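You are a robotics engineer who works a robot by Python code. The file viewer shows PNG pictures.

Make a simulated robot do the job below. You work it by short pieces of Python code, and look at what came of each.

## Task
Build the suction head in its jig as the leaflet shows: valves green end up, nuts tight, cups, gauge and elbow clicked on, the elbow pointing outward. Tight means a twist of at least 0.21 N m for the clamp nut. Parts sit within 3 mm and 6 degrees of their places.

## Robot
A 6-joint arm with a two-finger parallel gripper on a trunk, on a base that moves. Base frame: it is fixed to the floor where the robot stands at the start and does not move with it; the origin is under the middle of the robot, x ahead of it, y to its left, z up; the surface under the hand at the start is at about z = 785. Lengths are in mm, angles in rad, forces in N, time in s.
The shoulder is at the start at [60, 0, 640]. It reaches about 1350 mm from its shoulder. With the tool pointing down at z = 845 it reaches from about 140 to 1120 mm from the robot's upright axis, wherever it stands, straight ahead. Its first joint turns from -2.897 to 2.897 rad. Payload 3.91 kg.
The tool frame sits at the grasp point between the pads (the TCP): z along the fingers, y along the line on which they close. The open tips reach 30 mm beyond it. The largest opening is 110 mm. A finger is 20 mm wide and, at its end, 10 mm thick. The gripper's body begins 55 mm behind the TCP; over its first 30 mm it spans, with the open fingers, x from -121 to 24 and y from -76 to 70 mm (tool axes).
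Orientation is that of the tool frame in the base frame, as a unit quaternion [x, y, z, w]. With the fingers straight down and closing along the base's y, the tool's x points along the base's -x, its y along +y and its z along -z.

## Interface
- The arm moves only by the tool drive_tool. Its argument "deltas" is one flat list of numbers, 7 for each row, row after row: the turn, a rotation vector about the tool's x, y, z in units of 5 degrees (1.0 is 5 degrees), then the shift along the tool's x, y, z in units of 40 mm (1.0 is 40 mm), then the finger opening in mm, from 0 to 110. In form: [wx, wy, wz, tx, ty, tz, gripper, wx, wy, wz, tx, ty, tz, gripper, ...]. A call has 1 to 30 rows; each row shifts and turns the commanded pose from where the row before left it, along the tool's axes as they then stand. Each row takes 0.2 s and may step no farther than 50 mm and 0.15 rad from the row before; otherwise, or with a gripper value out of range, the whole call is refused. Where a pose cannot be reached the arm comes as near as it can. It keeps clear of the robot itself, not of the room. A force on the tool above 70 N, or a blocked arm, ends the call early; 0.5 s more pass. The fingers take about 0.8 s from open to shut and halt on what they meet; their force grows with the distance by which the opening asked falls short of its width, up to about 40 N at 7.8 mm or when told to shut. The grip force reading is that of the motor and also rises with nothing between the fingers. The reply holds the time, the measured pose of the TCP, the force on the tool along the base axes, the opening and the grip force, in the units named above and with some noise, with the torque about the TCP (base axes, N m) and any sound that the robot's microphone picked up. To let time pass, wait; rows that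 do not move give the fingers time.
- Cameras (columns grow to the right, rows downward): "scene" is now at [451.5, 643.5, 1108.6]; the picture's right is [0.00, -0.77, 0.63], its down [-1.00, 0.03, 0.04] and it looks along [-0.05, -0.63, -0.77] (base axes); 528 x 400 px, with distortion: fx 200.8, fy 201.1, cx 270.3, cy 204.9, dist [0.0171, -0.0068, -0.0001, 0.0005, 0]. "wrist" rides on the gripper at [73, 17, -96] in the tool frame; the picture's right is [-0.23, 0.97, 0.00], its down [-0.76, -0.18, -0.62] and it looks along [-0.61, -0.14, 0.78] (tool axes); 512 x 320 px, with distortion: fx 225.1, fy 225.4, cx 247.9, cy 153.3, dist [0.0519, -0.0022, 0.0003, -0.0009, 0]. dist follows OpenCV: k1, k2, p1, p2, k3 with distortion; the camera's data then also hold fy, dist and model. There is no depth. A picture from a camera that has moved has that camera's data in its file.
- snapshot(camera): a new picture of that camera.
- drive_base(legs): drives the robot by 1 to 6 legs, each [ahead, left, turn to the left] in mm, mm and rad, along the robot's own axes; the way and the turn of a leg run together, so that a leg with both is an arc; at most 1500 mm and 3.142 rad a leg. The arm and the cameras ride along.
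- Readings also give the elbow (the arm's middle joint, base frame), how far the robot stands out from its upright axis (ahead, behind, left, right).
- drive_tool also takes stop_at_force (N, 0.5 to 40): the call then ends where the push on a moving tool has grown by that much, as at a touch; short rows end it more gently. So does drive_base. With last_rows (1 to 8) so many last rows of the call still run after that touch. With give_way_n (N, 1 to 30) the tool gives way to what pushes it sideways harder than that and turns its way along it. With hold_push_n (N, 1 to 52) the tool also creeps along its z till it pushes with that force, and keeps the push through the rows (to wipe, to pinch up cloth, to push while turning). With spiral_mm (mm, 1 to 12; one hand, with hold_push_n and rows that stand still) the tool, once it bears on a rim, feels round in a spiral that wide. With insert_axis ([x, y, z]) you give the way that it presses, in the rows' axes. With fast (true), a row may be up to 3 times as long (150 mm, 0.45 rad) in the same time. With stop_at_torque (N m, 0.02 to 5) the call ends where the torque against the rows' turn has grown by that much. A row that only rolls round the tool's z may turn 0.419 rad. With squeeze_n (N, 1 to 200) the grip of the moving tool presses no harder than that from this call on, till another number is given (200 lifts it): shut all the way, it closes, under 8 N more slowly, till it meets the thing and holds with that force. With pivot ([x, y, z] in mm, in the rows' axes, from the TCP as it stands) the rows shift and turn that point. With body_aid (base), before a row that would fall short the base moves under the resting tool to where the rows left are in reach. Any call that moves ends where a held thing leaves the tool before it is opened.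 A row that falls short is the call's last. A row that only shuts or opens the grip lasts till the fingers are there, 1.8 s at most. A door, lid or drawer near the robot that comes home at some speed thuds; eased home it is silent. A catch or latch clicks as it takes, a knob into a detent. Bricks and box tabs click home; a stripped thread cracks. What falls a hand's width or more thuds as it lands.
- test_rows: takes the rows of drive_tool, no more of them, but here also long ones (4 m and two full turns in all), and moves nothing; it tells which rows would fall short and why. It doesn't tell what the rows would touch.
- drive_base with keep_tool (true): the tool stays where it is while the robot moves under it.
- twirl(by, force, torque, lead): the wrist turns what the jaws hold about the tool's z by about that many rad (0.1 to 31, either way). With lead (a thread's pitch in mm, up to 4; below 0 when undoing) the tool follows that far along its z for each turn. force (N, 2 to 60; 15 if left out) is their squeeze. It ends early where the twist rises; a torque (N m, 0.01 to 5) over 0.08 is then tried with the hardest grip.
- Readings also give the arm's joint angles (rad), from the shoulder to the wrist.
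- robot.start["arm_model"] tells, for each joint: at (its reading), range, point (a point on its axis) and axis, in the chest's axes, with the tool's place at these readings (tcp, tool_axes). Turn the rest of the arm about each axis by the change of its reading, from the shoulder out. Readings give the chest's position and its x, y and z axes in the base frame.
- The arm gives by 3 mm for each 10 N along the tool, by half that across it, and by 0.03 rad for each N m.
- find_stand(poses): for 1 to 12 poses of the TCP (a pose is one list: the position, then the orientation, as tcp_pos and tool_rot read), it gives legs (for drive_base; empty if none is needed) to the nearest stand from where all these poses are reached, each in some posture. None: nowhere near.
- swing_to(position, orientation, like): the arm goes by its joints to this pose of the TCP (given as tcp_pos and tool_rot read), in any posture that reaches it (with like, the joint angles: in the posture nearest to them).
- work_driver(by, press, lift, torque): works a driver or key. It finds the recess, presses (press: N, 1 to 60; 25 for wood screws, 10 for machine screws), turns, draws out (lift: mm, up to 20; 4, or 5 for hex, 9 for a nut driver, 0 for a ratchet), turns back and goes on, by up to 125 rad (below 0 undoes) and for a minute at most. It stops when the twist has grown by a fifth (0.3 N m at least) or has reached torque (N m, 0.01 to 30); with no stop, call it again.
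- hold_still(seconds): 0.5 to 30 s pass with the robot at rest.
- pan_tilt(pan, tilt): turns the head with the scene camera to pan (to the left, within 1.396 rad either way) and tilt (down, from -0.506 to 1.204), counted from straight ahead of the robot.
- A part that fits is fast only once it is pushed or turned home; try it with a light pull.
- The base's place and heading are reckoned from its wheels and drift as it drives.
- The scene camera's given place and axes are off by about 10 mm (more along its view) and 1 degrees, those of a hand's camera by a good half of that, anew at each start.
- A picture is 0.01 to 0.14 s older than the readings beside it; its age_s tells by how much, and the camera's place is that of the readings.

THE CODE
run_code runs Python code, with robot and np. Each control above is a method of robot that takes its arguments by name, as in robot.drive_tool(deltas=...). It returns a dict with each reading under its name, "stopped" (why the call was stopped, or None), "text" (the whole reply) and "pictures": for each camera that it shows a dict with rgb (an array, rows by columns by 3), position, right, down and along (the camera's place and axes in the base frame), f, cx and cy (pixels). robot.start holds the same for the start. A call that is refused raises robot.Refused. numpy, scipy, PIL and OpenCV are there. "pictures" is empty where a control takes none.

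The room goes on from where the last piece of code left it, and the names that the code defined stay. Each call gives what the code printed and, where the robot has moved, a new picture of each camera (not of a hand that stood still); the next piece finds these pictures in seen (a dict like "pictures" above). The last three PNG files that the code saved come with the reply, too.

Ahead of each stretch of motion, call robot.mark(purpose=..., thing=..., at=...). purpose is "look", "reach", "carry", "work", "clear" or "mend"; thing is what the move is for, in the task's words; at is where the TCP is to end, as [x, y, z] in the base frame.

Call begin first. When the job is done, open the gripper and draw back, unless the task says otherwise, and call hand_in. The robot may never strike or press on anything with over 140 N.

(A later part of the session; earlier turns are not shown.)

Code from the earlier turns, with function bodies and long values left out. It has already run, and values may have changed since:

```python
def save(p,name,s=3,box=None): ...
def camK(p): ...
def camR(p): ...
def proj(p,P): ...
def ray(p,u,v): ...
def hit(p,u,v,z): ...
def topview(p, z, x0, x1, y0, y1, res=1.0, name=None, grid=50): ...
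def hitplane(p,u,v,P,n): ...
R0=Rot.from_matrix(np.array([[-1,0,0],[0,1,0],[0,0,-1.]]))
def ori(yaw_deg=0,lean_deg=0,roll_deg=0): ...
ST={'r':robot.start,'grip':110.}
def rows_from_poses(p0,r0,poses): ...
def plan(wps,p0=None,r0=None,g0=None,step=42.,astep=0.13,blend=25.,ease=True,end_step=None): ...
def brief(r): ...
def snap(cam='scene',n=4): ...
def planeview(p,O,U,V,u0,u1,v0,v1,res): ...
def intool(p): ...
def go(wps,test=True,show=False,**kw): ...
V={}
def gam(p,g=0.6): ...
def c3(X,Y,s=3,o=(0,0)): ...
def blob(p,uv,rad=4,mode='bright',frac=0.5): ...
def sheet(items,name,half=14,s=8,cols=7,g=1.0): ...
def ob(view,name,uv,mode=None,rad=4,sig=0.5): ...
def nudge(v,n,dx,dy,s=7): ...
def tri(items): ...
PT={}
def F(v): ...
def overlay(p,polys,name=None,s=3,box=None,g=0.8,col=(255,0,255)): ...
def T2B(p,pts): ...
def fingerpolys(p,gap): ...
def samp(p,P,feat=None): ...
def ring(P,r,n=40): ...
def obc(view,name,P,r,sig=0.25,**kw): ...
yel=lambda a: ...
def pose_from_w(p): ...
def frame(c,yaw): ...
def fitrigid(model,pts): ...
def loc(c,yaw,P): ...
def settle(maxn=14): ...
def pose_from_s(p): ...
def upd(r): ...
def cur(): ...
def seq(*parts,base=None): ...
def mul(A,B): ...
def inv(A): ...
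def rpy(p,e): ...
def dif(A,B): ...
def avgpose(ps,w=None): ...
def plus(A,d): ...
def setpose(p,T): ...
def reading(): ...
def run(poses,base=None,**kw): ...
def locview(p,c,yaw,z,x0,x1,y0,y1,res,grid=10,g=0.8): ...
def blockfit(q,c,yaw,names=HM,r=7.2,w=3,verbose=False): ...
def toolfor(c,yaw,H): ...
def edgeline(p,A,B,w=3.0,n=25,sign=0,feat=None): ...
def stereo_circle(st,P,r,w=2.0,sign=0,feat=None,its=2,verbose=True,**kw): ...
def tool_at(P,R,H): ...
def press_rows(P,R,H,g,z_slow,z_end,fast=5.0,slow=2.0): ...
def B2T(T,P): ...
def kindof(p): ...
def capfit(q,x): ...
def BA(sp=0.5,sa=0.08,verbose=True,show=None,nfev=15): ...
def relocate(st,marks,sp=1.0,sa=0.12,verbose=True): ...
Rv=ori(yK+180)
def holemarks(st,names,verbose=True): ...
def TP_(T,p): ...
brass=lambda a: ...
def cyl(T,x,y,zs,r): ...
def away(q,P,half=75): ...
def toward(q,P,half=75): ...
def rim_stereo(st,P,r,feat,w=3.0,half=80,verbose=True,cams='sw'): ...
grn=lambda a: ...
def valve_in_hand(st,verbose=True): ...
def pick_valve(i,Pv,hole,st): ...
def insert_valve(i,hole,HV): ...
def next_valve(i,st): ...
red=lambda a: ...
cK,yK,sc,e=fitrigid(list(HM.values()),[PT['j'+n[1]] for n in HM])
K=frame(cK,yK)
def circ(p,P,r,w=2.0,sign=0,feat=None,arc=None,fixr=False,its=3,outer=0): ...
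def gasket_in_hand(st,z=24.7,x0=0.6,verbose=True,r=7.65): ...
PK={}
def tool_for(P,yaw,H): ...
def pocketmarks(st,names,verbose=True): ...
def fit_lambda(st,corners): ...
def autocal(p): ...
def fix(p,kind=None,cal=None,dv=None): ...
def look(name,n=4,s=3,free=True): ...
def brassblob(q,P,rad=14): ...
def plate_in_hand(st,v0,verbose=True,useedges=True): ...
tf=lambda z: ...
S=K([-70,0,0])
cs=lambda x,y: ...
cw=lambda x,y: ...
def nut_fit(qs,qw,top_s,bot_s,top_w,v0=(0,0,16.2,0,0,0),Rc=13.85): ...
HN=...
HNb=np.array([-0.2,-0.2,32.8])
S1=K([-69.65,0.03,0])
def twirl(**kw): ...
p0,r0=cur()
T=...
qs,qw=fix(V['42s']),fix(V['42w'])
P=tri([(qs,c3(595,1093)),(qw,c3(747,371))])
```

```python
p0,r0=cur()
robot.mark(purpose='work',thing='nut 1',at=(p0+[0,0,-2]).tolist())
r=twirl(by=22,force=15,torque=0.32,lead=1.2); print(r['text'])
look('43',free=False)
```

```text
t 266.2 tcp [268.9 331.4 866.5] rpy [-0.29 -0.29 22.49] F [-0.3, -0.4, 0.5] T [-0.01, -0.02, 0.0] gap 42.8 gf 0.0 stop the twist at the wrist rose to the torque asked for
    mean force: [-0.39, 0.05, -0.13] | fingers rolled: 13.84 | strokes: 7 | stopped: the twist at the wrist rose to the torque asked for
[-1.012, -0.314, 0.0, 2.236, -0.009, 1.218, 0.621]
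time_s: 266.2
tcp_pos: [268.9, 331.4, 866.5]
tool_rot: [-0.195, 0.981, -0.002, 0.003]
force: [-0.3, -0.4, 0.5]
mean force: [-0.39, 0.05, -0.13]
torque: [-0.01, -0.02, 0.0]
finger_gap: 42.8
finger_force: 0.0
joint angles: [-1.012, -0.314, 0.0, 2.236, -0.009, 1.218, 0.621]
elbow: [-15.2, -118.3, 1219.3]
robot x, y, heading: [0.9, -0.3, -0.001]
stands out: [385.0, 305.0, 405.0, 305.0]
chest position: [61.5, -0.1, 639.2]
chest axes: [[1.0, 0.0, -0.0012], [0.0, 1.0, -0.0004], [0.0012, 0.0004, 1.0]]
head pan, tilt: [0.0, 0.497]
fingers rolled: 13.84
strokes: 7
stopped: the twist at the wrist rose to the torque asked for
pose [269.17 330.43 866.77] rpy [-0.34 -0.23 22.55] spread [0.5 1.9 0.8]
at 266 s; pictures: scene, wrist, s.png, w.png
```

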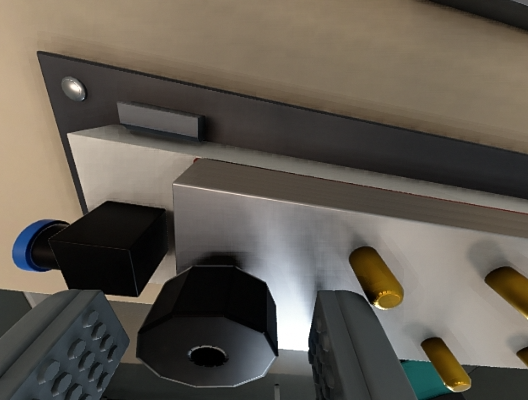

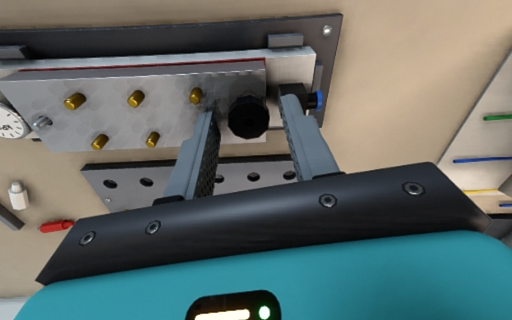

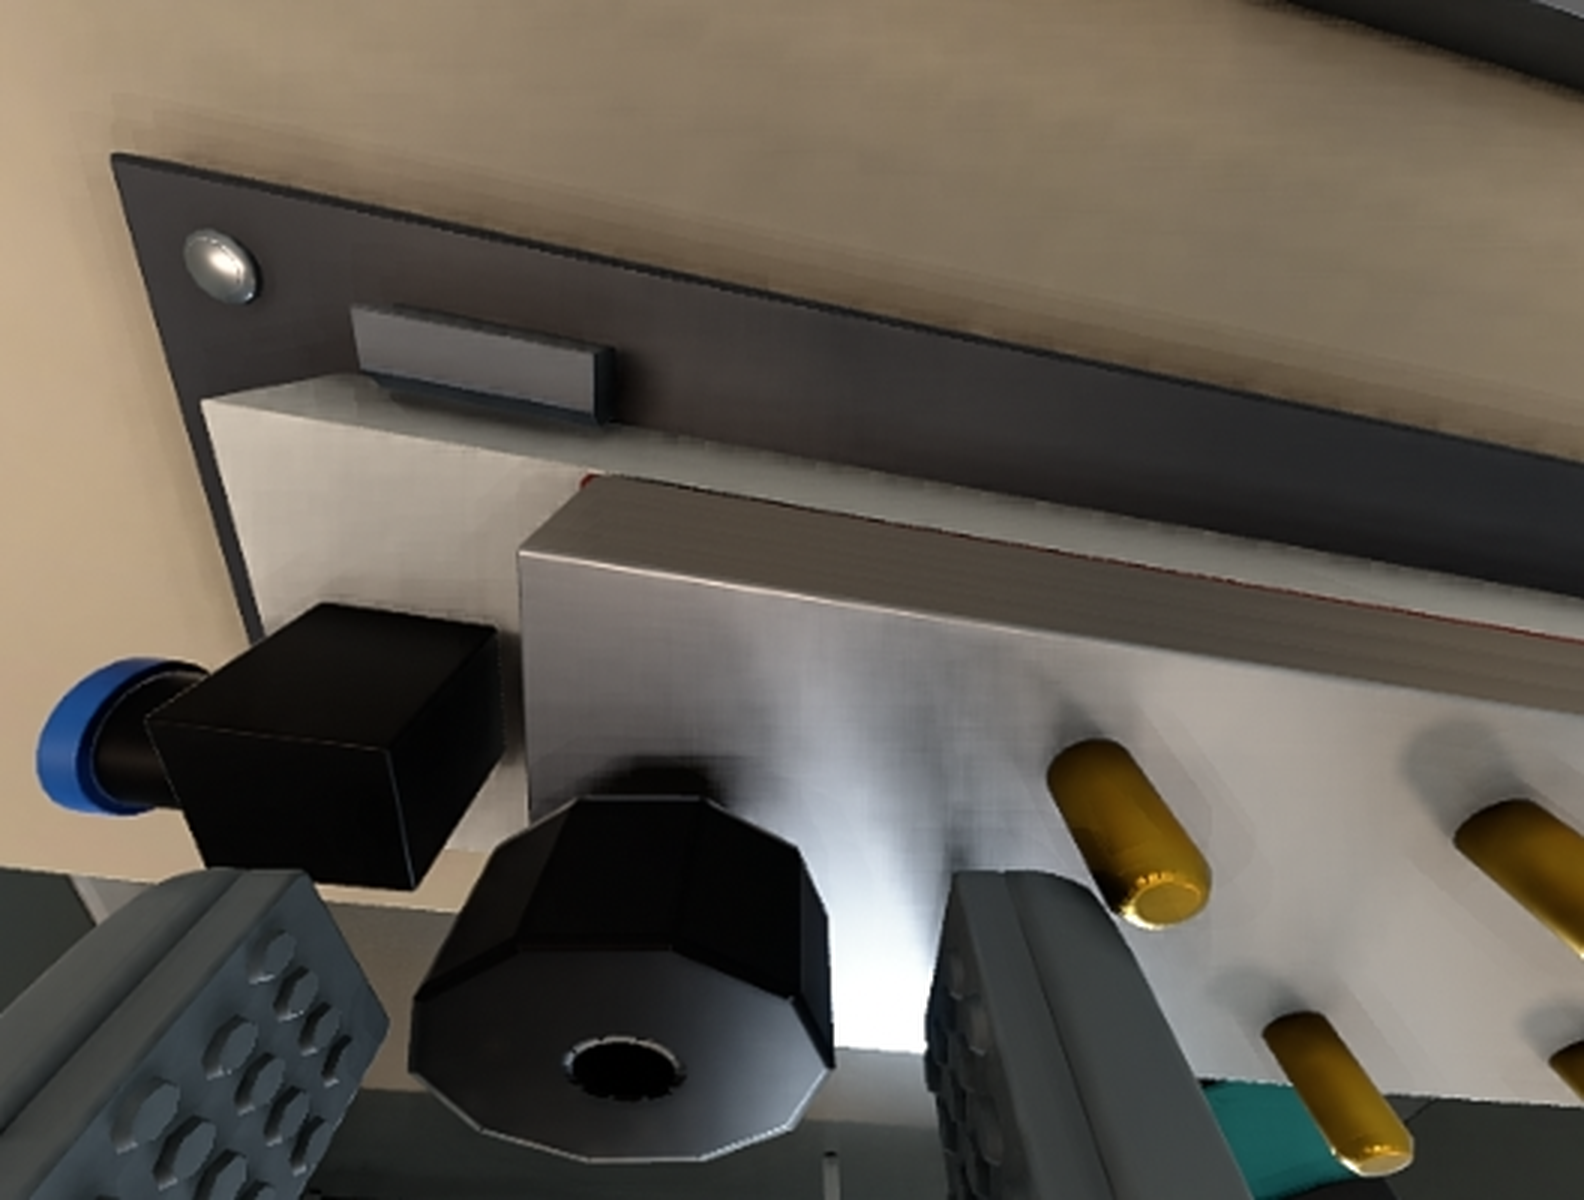

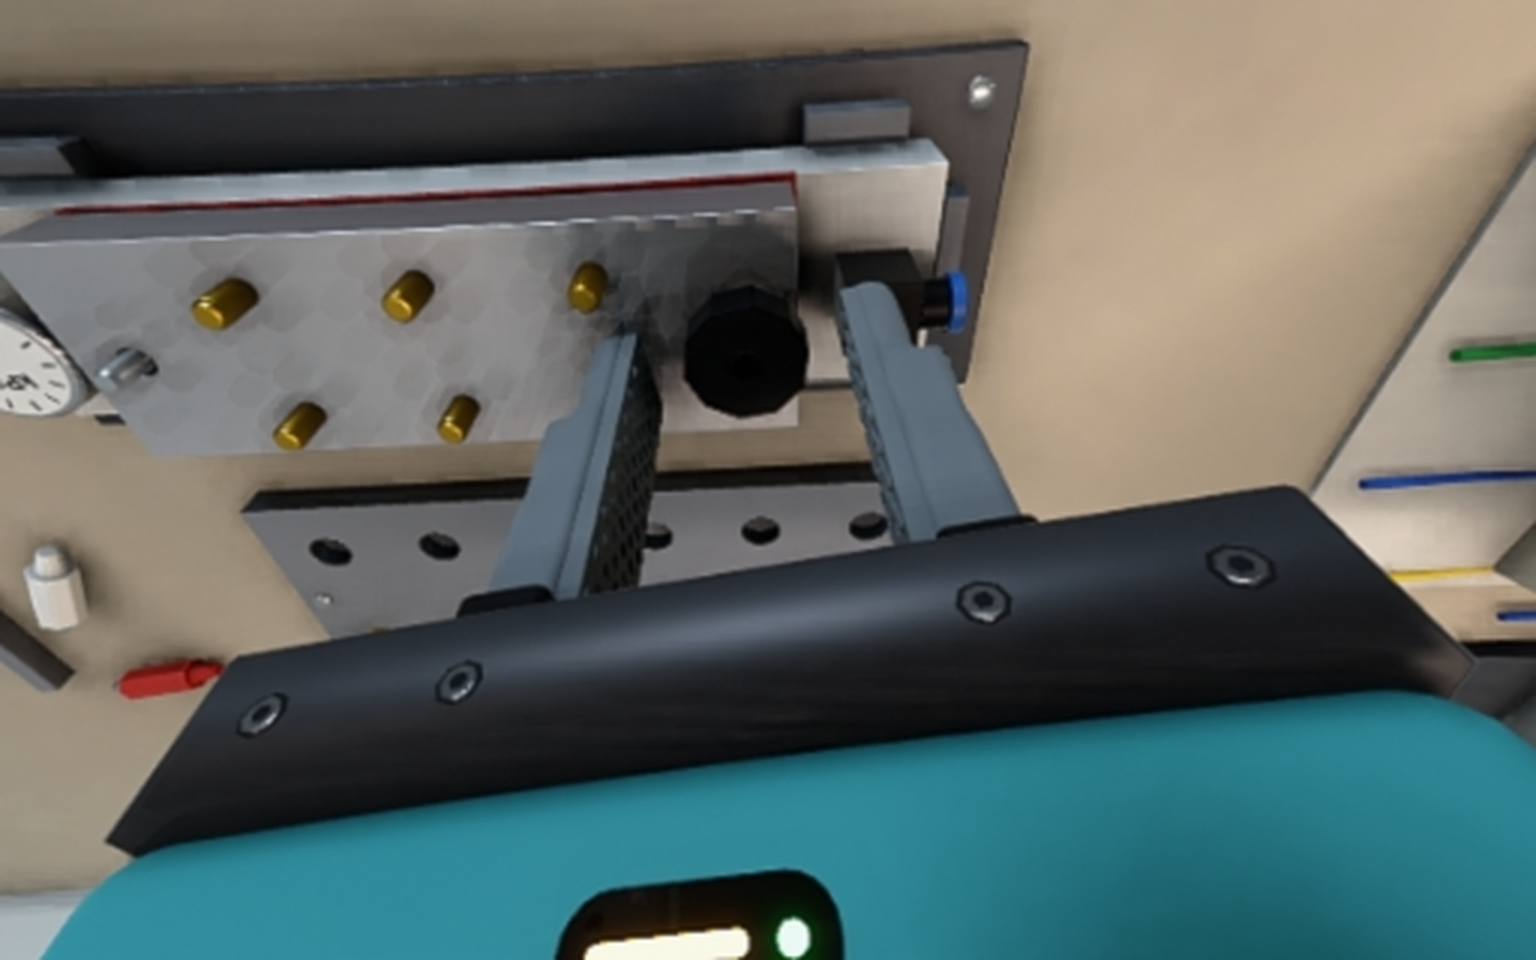

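```python
print(cur())
save(V['43s']['rgb'],'s.png',3); save(V['43w']['rgb'],'w.png',3)
```

```text
(array([269.16650581, 330.43321607, 866.76539446]), Rotation.from_matrix(array([[-0.92351461, -0.38351785,  0.00590125],
                            [-0.38354304,  0.92351458, -0.00394514],
                            [-0.00393685, -0.00590678, -0.99997481]])))
at 266 s; pictures: s.png, w.png
```

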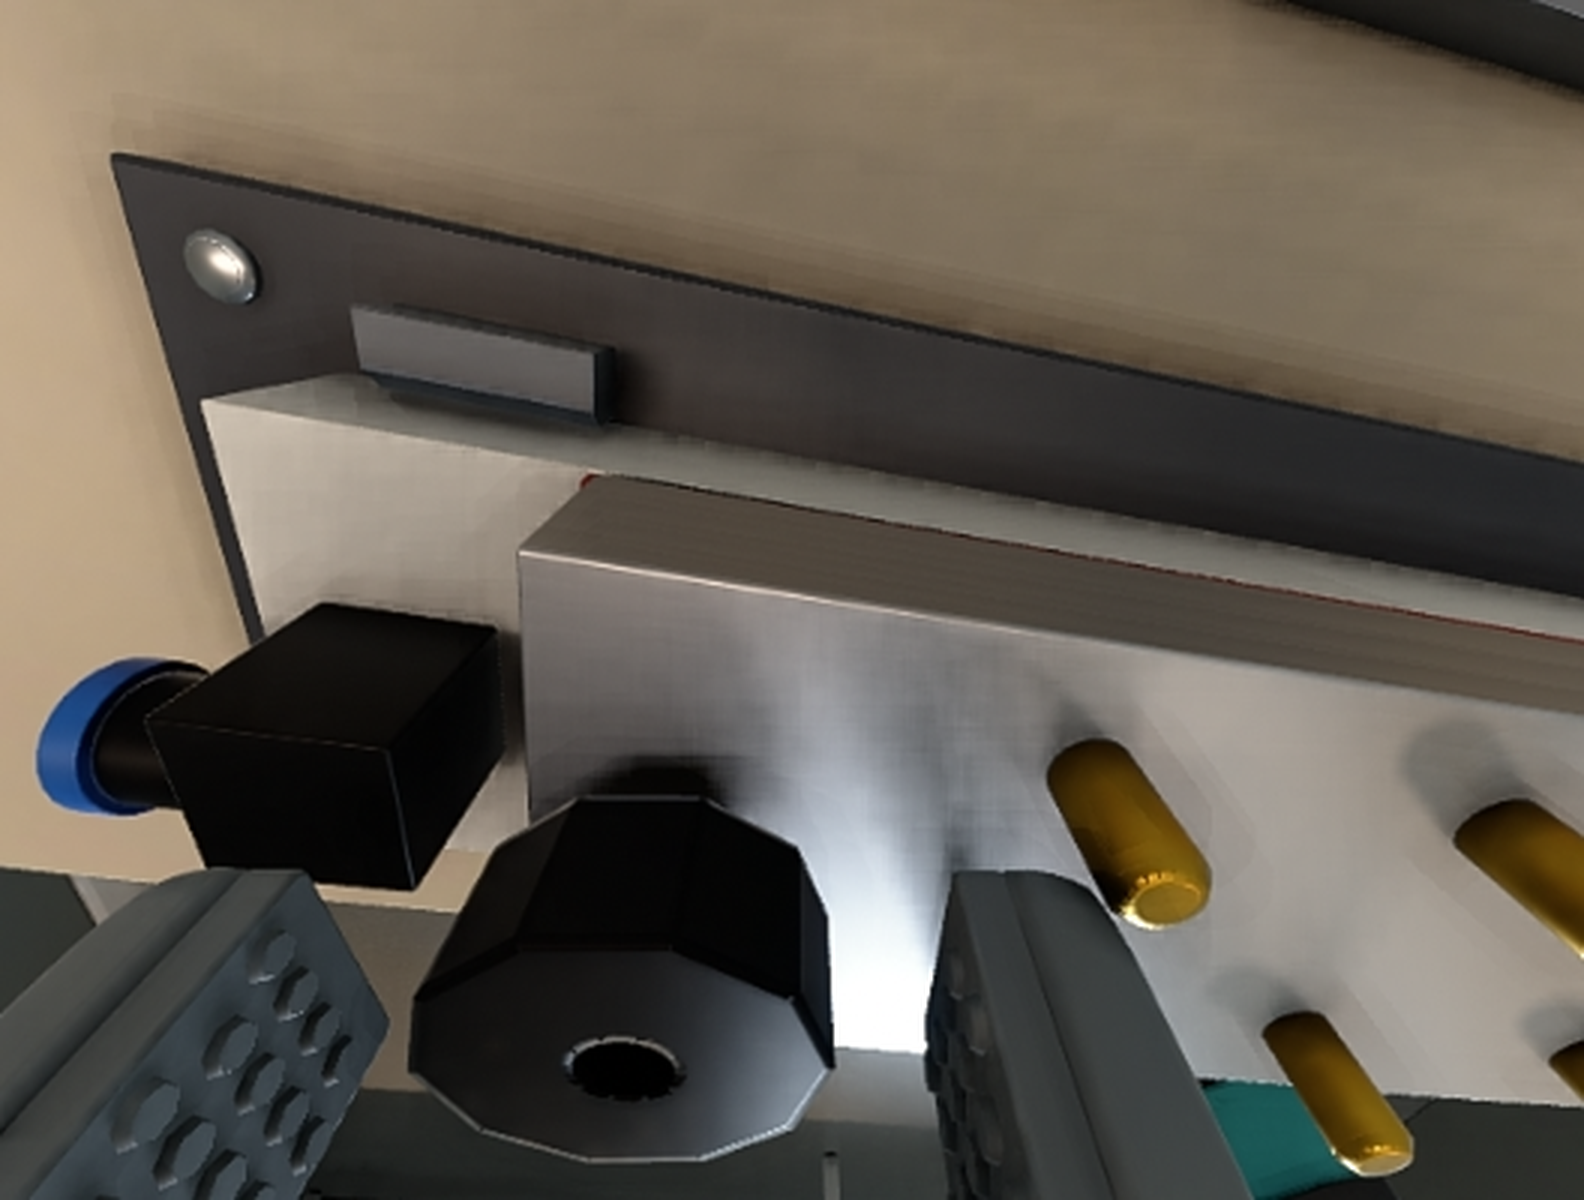

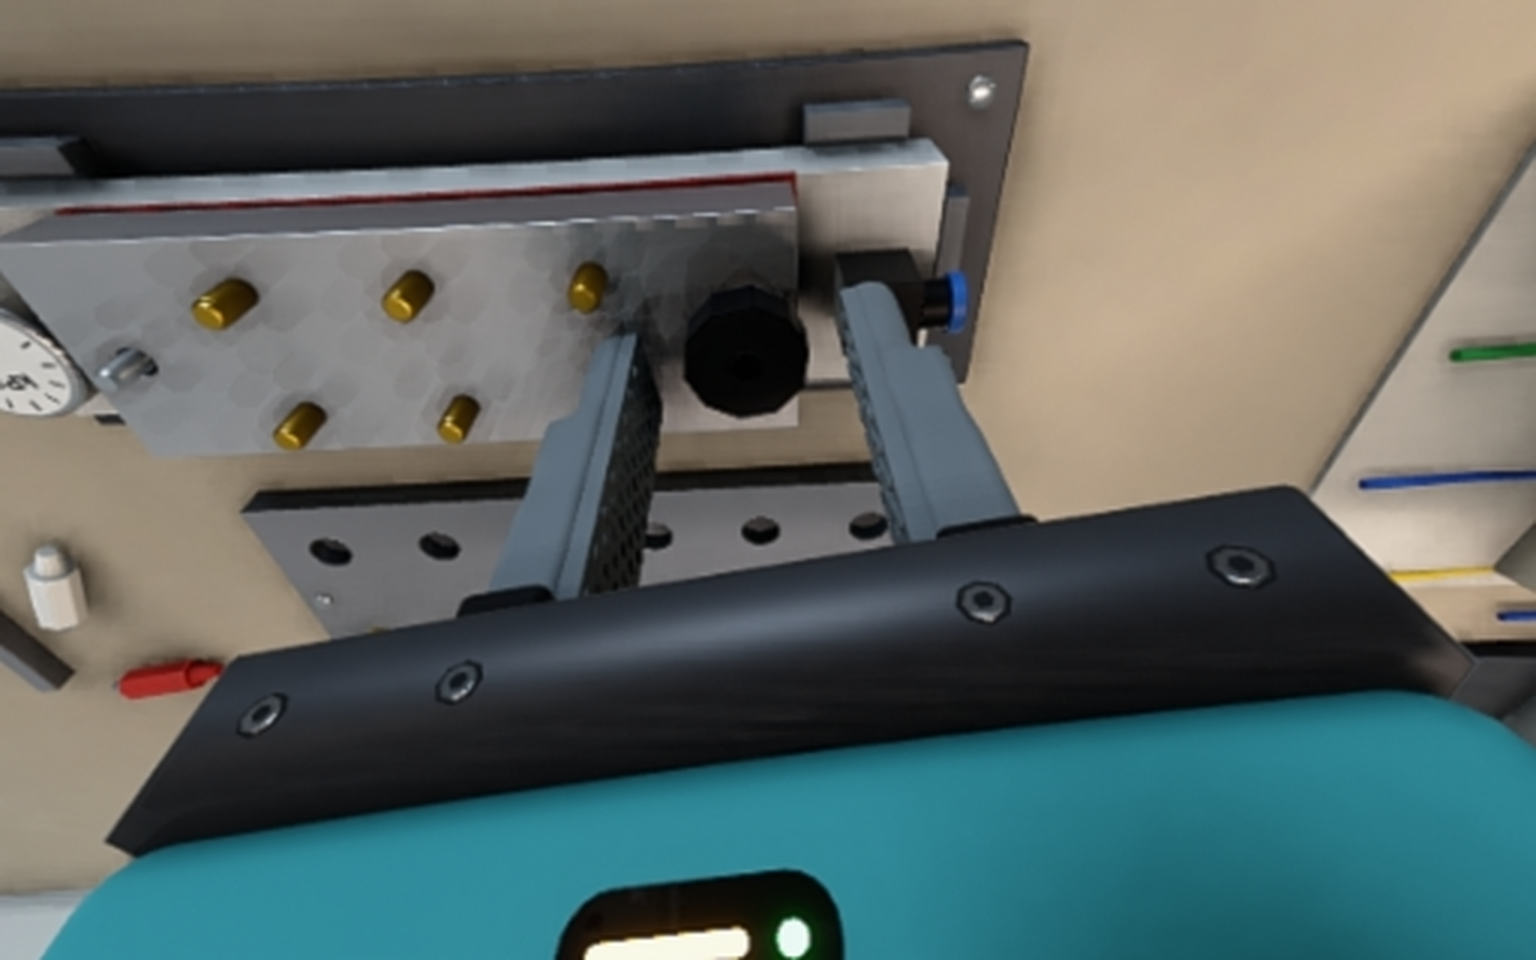

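```python
qs,qw=fix(V['43s']),fix(V['43w'])
P=tri([(qs,c3(624,1068)),(qw,c3(745,366))]); print(P,loc(cK,yK,P))
for nm,(a,b) in dict(n1=((1165,898),(586,296)),n2=((1378,1158),None)).items():
    if b is not None:
        P=tri([(qs,c3(*a)),(qw,c3(*b))]); print(nm,P,loc(cK,yK,P))
P=tri([(qs,c3(520,552)),(qw,c3(797,208))]); print('plate corner',P,loc(cK,yK,P))
print(ST['r']['joint angles'])
print(PT.keys()); print(PK)
```

```text
[268.76166407 330.08650537 846.95591719] [-70.17130664  -0.4771442   37.0170268 ]
n1 [275.54627976 287.26999439 825.13770715] [-26.92797953  -3.52661687  15.19881676]
plate corner [260.31907224 354.57025599 774.05200359] [-95.9285013   -3.17868531 -35.8868868 ]
[-1.012, -0.314, 0.0, 2.236, -0.009, 1.218, 0.621]
dict_keys(['A', 'B', 'C', 'D', 'E', 'F', 'PS', 'g1', 'g2', 'g3', 'g4', 'h1', 'h2', 'v1', 'v2', 'v3', 'v4', 'v5', 'v6', 'y1', 'y2', 'b1', 'b2', 'b3', 'b4', 'b5', 'b6', 'n1', 'brass', 'j1', 'j2', 'j3', 'j4', 'j5', 'j6', 'k1', 'k2', 'k3', 'k4', 'G1', 'G2', 'G3', 'G4', 'G5', 'G6'])
{1: array([362.29284138, 392.38894202, 793.61564428]), 2: array([371.29421966, 353.00425723, 793.63323472]), 3: array([380.07388188, 313.75689148, 793.84715769]), 4: array([388.96102593, 274.88677154, 793.60614142]), 5: array([397.80738425, 235.87860026, 793.5226476 ]), 6: array([406.81679765, 196.94454621, 793.25493156])}
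at 266 s; pictures: none, as the robot has not moved
```

```python
N2=np.array([529.4,220.3,798.3])
for k,v in V.items():
    try:
        q=fix(v); uv=proj(q,N2)[0]; d=np.linalg.norm(q['position']-N2)
        h,w=v['rgb'].shape[:2]
        if 5<uv[0]<w-5 and 5<uv[1]<h-5 and d<260: print(k,uv.round(0),round(d),v['tcp'][0].round(0))
    except Exception as e: print(k,e)
```

```text
3w [133. 213.] 236 [617. 330. 819.]
24s [471. 375.] 181 [388. 276. 850.]
26s [513. 329.] 155 [398. 237. 850.]
26w [53. 76.] 213 [398. 237. 850.]
28w [ 92. 126.] 221 [406. 198. 850.]
39s [244. 385.] 154 [507. 316. 849.]
at 266 s; pictures: none, as the robot has not moved
```

```python
q=fix(V['26s']); overlay(q,[ring(N2,13.85)],'a.png',s=10,box=(470,290,528,370),g=0.5)
save(V['39s'],'b.png',2)
print([k for k in V][-20:])
for k in ['39s','40s','41s','42s']: print(k,V[k]['tcp'][0].round(1),(V[k]['tcp'][1]*R0.inv()).as_euler('xyz',degrees=True).round(1))
```

```text
['34s', '34w', '35s', '35w', '36s', '36w', '37s', '37w', '38s', '38w', '39s', '39w', '40s', '40w', '41s', '41w', '42s', '42w', '43s', '43w']
39s [506.8 315.8 849.4] [  0.1  -0.1 103.1]
40s [269.9 328.3 888.1] [ -0.1   0.1 102.7]
41s [269.5 329.9 868.2] [  0.1   0.2 103.2]
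42s [269.1 329.7 867. ] [  0.3  -0.4 -78.4]
at 266 s; pictures: a.png, b.png
```

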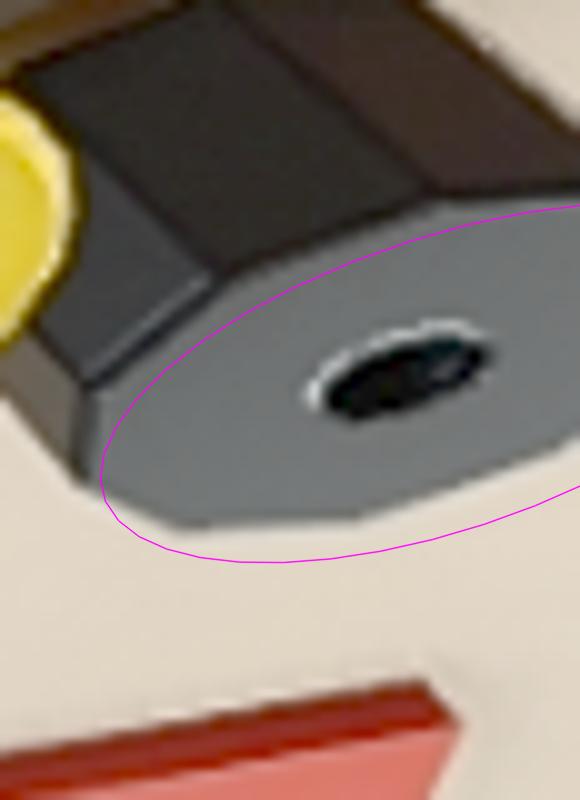

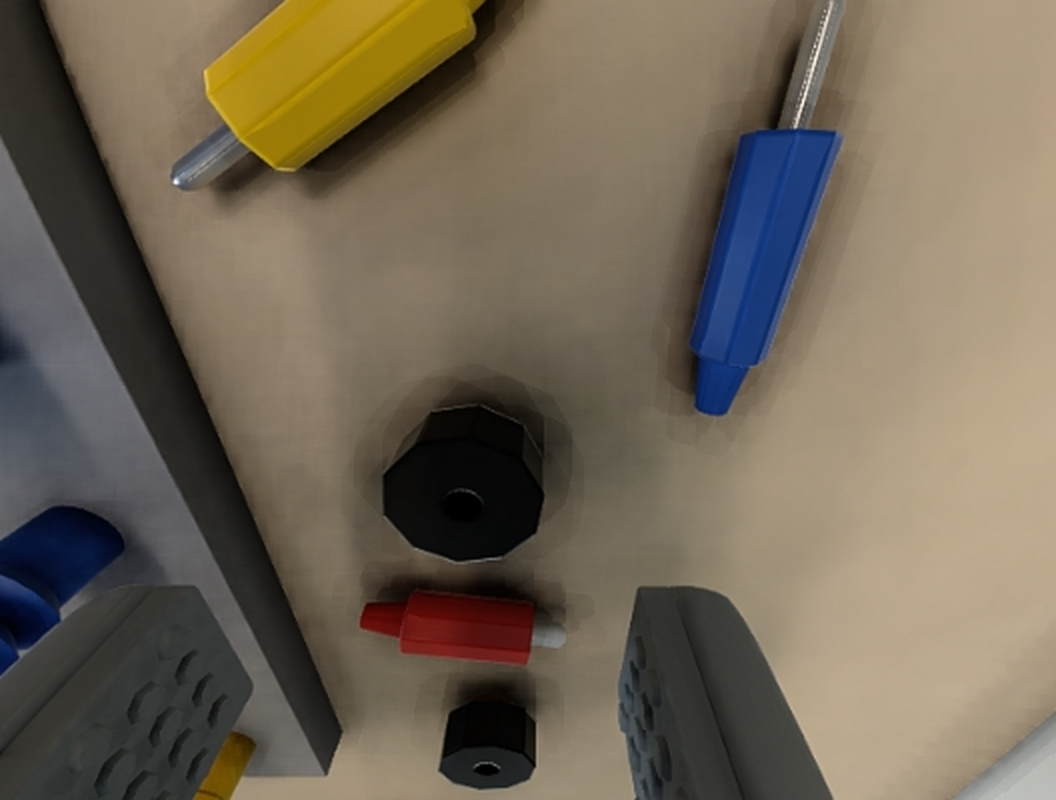

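```python
q=fix(V['26s']); o=(470,290)
vs=[(430,197),(222,275),(95,392),(85,487),(180,528),(355,518)]
E=np.array([hit(q,*c3(x,y,s=10,o=o),798.3) for x,y in vs]); C=hit(q,*c3(402,372,s=10,o=o),798.3)
print(C,np.linalg.norm(E-C,axis=1).round(1),(np.degrees(np.arctan2(*(E-C)[:,1::-1].T))%36).round(1))
q2=fix(V['39s']); C2=hit(q2,*c3(487,768,s=2),798.3); print(C2, tri([(q,c3(402,372,s=10,o=o)),(q2,c3(487,768,s=2))]))
overlay(q2,[ring(C2,13.85)],'a.png',s=12,box=(210,340,280,400),g=0.5)
```

```text
[526.40490943 221.4734468  798.3       ] [13.9 14.2 13.4 13.4 13.1 12.7] [21.7 19.  19.6 19.8 16.  17.1]
[528.57921284 221.42360052 798.3       ] [528.69268384 220.29800729 797.61188706]
at 266 s; pictures: a.png
```

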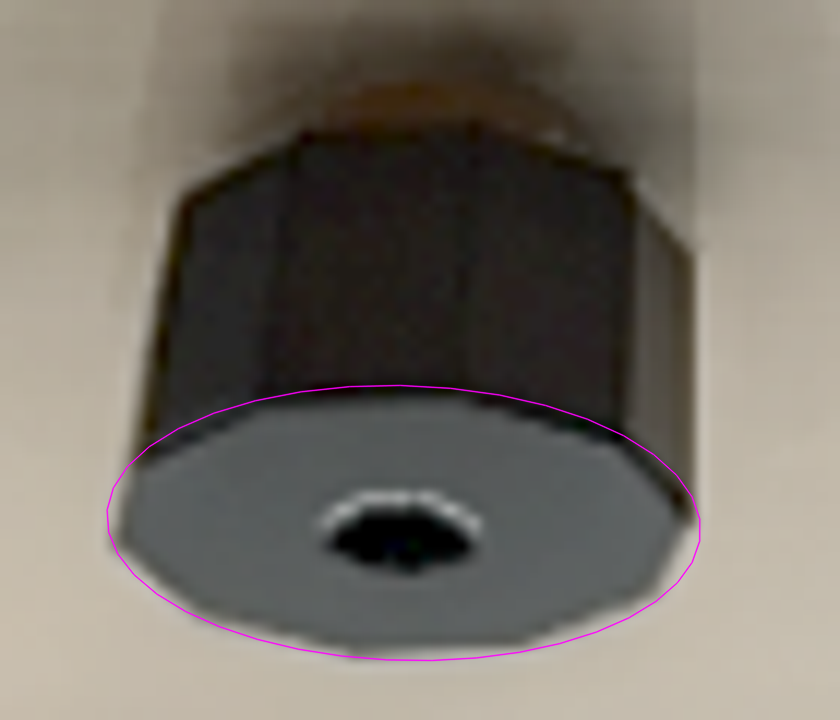

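```python
p,R=cur()
tgt=np.array([528.6,220.6,852.])
robot.mark(purpose='reach',thing='second nut',at=tgt.tolist())
ps=seq(('m',[(p+[0,0,45],R,43),([500,232,905],ori(91),44),([528.6,220.6,880],ori(91),44),(tgt,ori(91),44)],dict(blend=18)))
print(len(ps)); 
r=run(ps); look('44')
```

```text
14
t 269.5 tcp [529.5 221.5 852.7] rpy [-0.08 -0.08 90.97] F [-0.2, -0.7, 0.7] T [0.03, -0.02, 0.03] gap 42.8 gf 0.1 stop None
    joints allow a turn about the tool's z of: [4.014, -1.745]
    read-aim [ 0.9   0.9   0.7   0.08 -0.08 -0.03]
pose [530.35 221.9  852.46] rpy [-0.14 -0.02 91.03] spread [1.6 0.9 0.6]
at 270 s; pictures: scene, wrist, s.png, w.png
```

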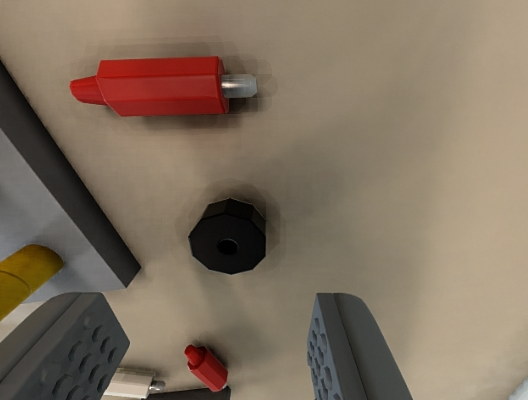

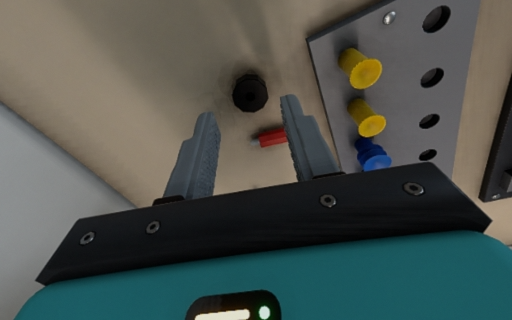

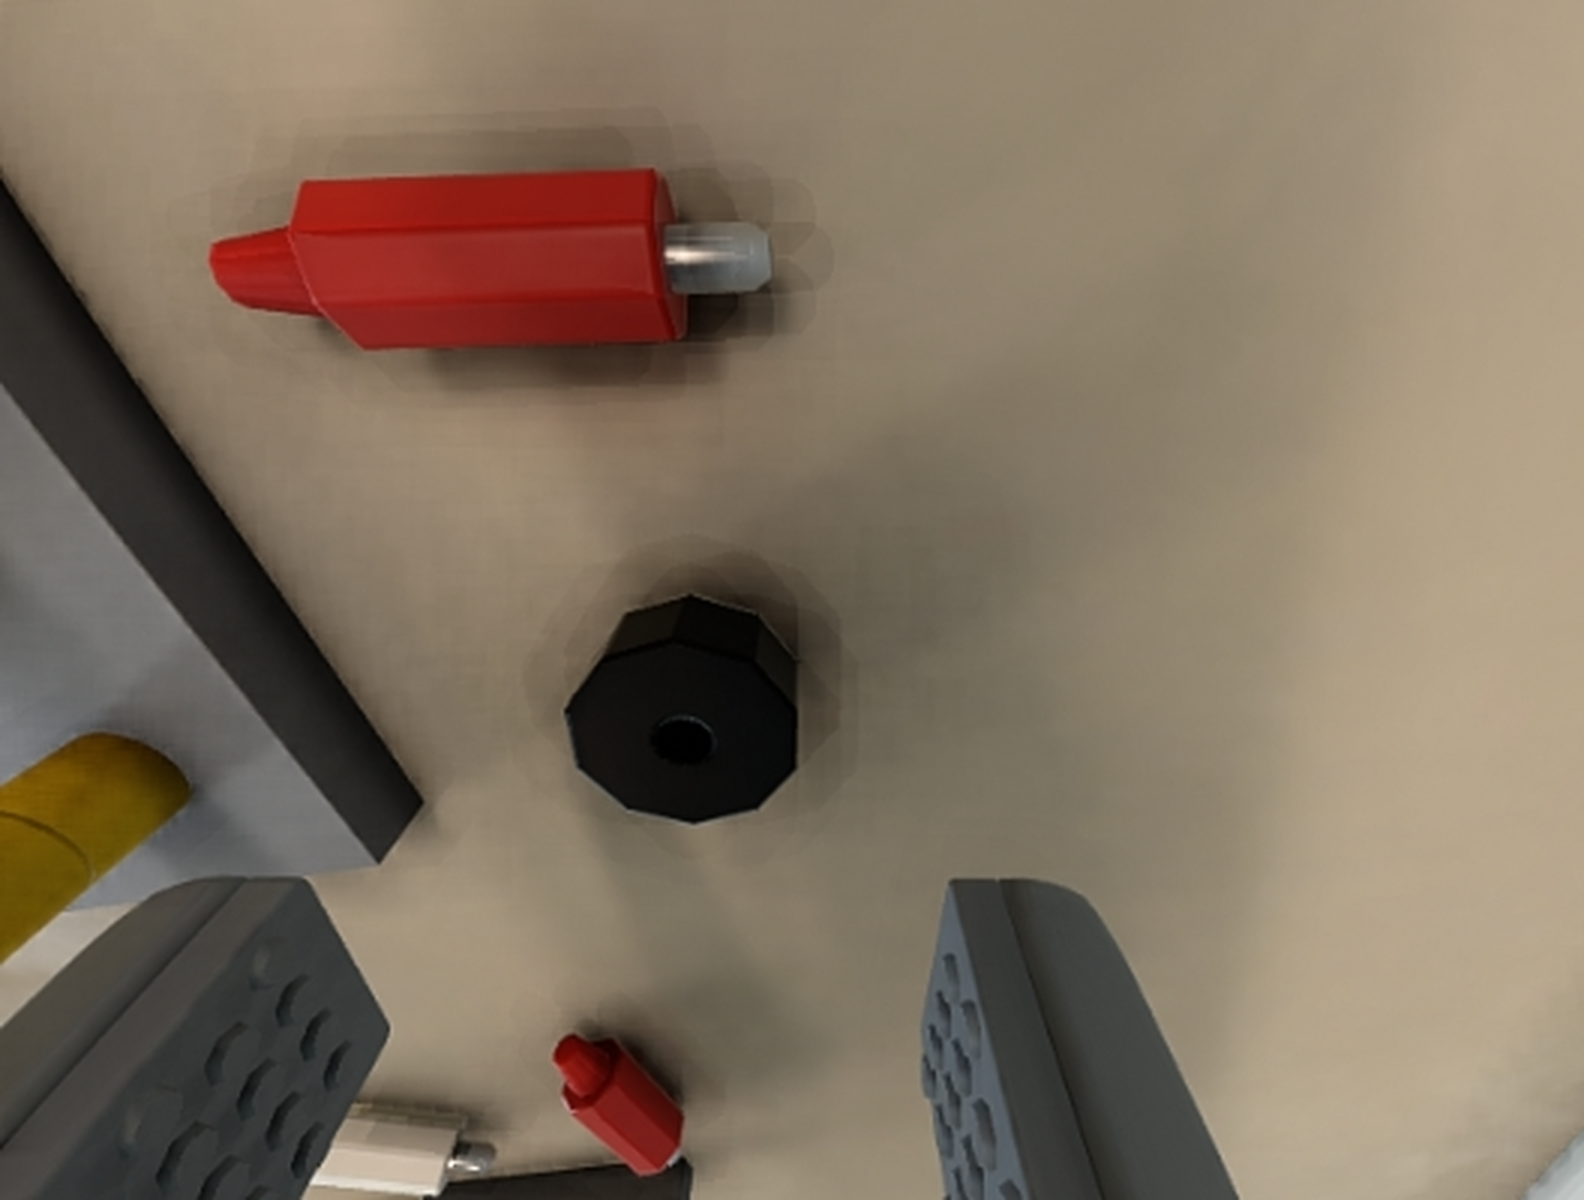

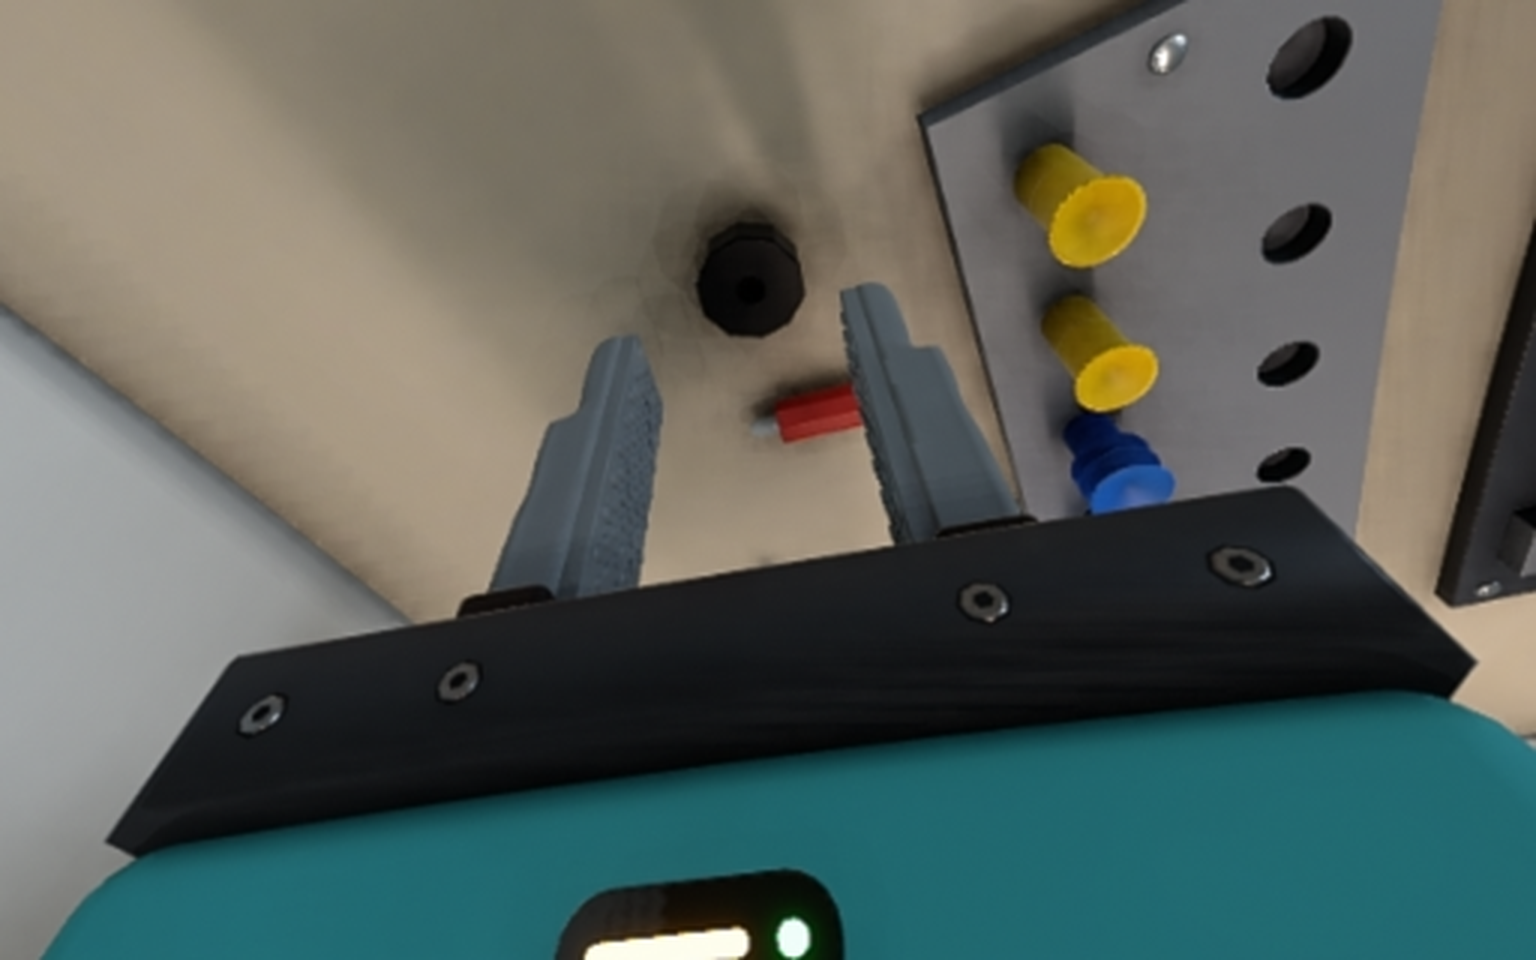

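```python
qs,qw=fix(V['44s']),fix(V['44w'])
C=tri([(qs,c3(683,740)),(qw,c3(751,289))]); print('hole',C)
vs=[(568,713),(579,768),(627,808),(695,823),(758,808),(795,768),(797,703),(752,660),(678,642),(604,660)]
for z in (C[2],798.3):
    E=np.array([hit(qs,*c3(x,y),z) for x,y in vs]); c=E.mean(0)
    print(c.round(2),np.linalg.norm(E-c,axis=1).round(1),(np.degrees(np.arctan2(*(E-c)[:,1::-1].T))%36).round(1))
overlay(qw,[ring(C,13.85),ring(C,3.5)],'a.png',s=14,box=(220,65,280,120),g=0.5)
overlay(qw,[],'b.png',s=9,box=(325,35,405,180),g=0.7)
```

```text
hole [528.2616363  220.38340816 797.77760639]
[528.7  220.46 797.78] [13.7 14.  14.  13.8 13.8 13.7 14.2 13.9 13.4 13.6] [21.2 20.  18.5 19.4 19.9 18.6 23.7 19.2 18.1 19.1]
[528.82 220.9  798.3 ] [13.6 13.9 13.8 13.7 13.7 13.5 14.1 13.7 13.3 13.5] [21.2 20.  18.5 19.4 19.9 18.6 23.7 19.2 18.1 19.1]
at 270 s; pictures: a.png, b.png
```

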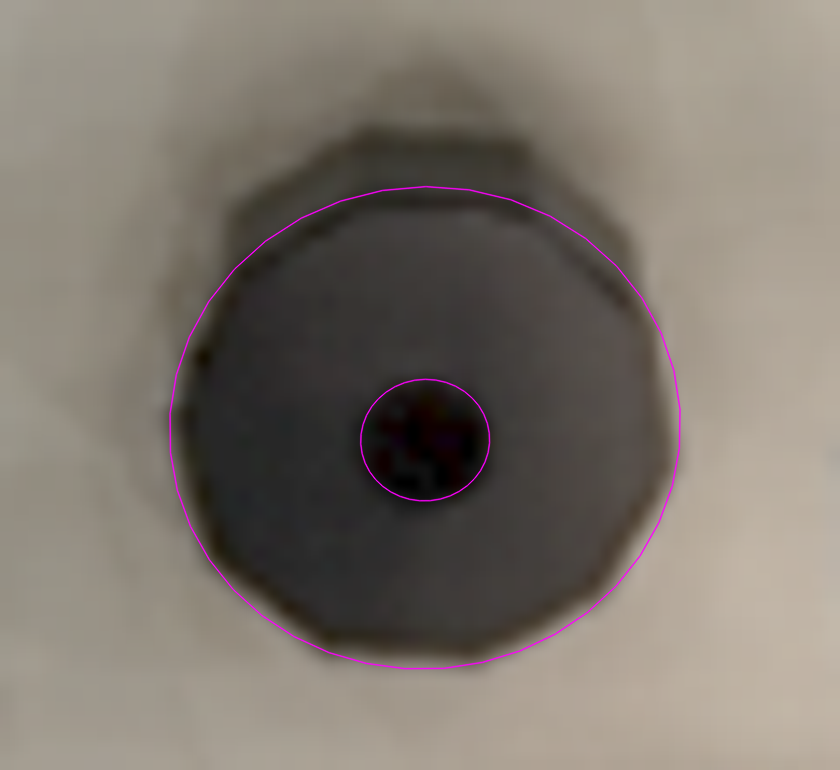

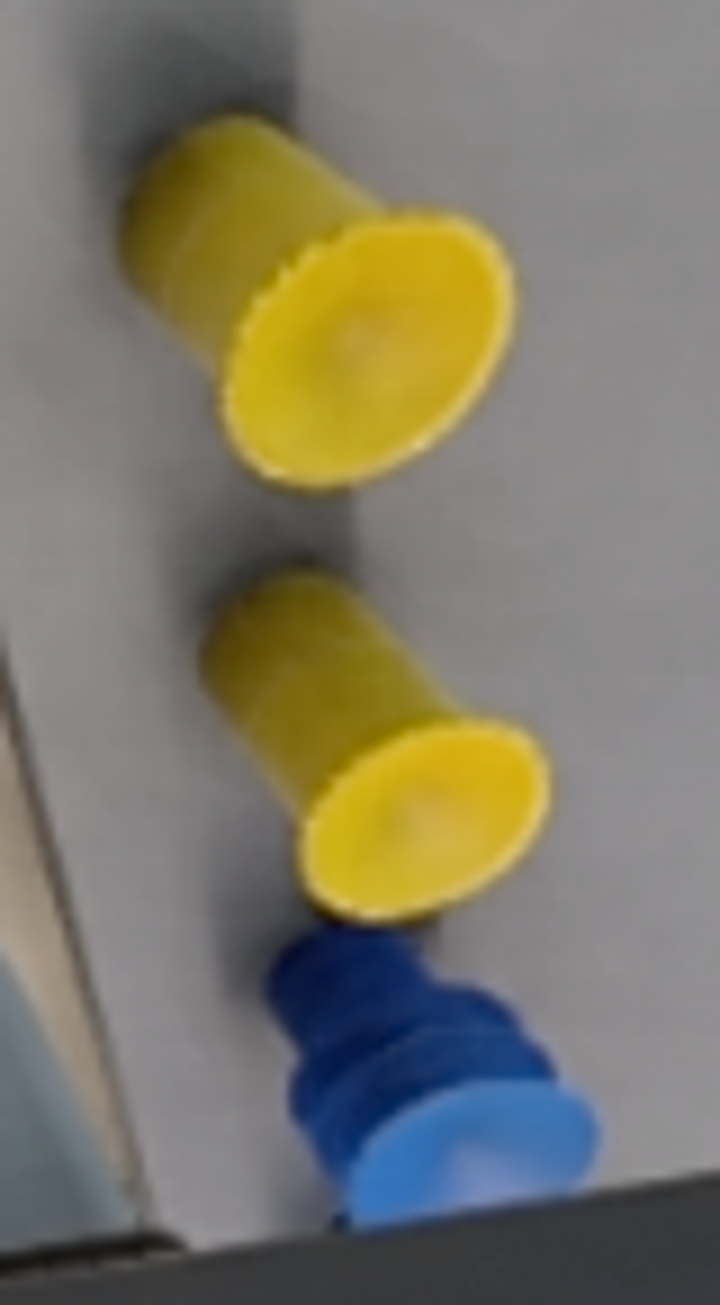

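```python
print('S',S,loc(cK,yK,[S[0],S[1],840]))
G=np.array([528.5,220.45,814.0]); Rg=ori(91.4)
robot.mark(purpose='reach',thing='second nut',at=G.tolist())
r=run(seq(('m',[(G+[0,0,20],Rg,40),(G,Rg,38)],dict(step=14,end_step=5,blend=8)),('g',28),('g',15)))
if 25<r['finger_gap']<28:
    S2=K([70,0,0]); H2=np.array([S2[0],S2[1],887.])
    robot.mark(purpose='carry',thing='second nut',at=H2.tolist())
    r=run(seq(('m',[(G+[0,0,62],Rg,15),([S2[0]+45,S2[1]+5,900],Rv,15),(H2,Rv,15)],dict(blend=28,end_step=9))))
    look('45')
```

```text
S [269.26515397 330.02725614 809.93889039] [-70.           0.          30.06110961]
t 272.3 tcp [527.1 220.6 814.1] rpy [ 0.08  0.08 91.46] F [-0.2, -1.1, -0.8] T [0.03, 0.0, 0.02] gap 27.1 gf 38.5 stop None
    mean force: [-0.11, -0.07, -0.09] | joints allow a turn about the tool's z of: [4.014, -1.745]
    read-aim [-1.4   0.15  0.1  -0.08  0.08  0.06]
t 275.6 tcp [300.8 192.8 887.3] rpy [ -0.23   0.11 102.75] F [-0.4, -0.2, -1.1] T [0.0, 0.01, 0.01] gap 27.1 gf 38.9 stop None
    joints allow a turn about the tool's z of: [4.014, -1.745]
    read-aim [-0.05 -0.84  0.3  -0.05 -0.25 -0.26]
pose [301.02 192.77 887.32] rpy [ -0.15   0.07 102.82] spread [0.5 0.2 1.1] meas-cmd [-1.96 -2.05 -3.2   0.45 -0.61 -0.57]
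at 276 s; pictures: scene, wrist, s.png, w.png
```

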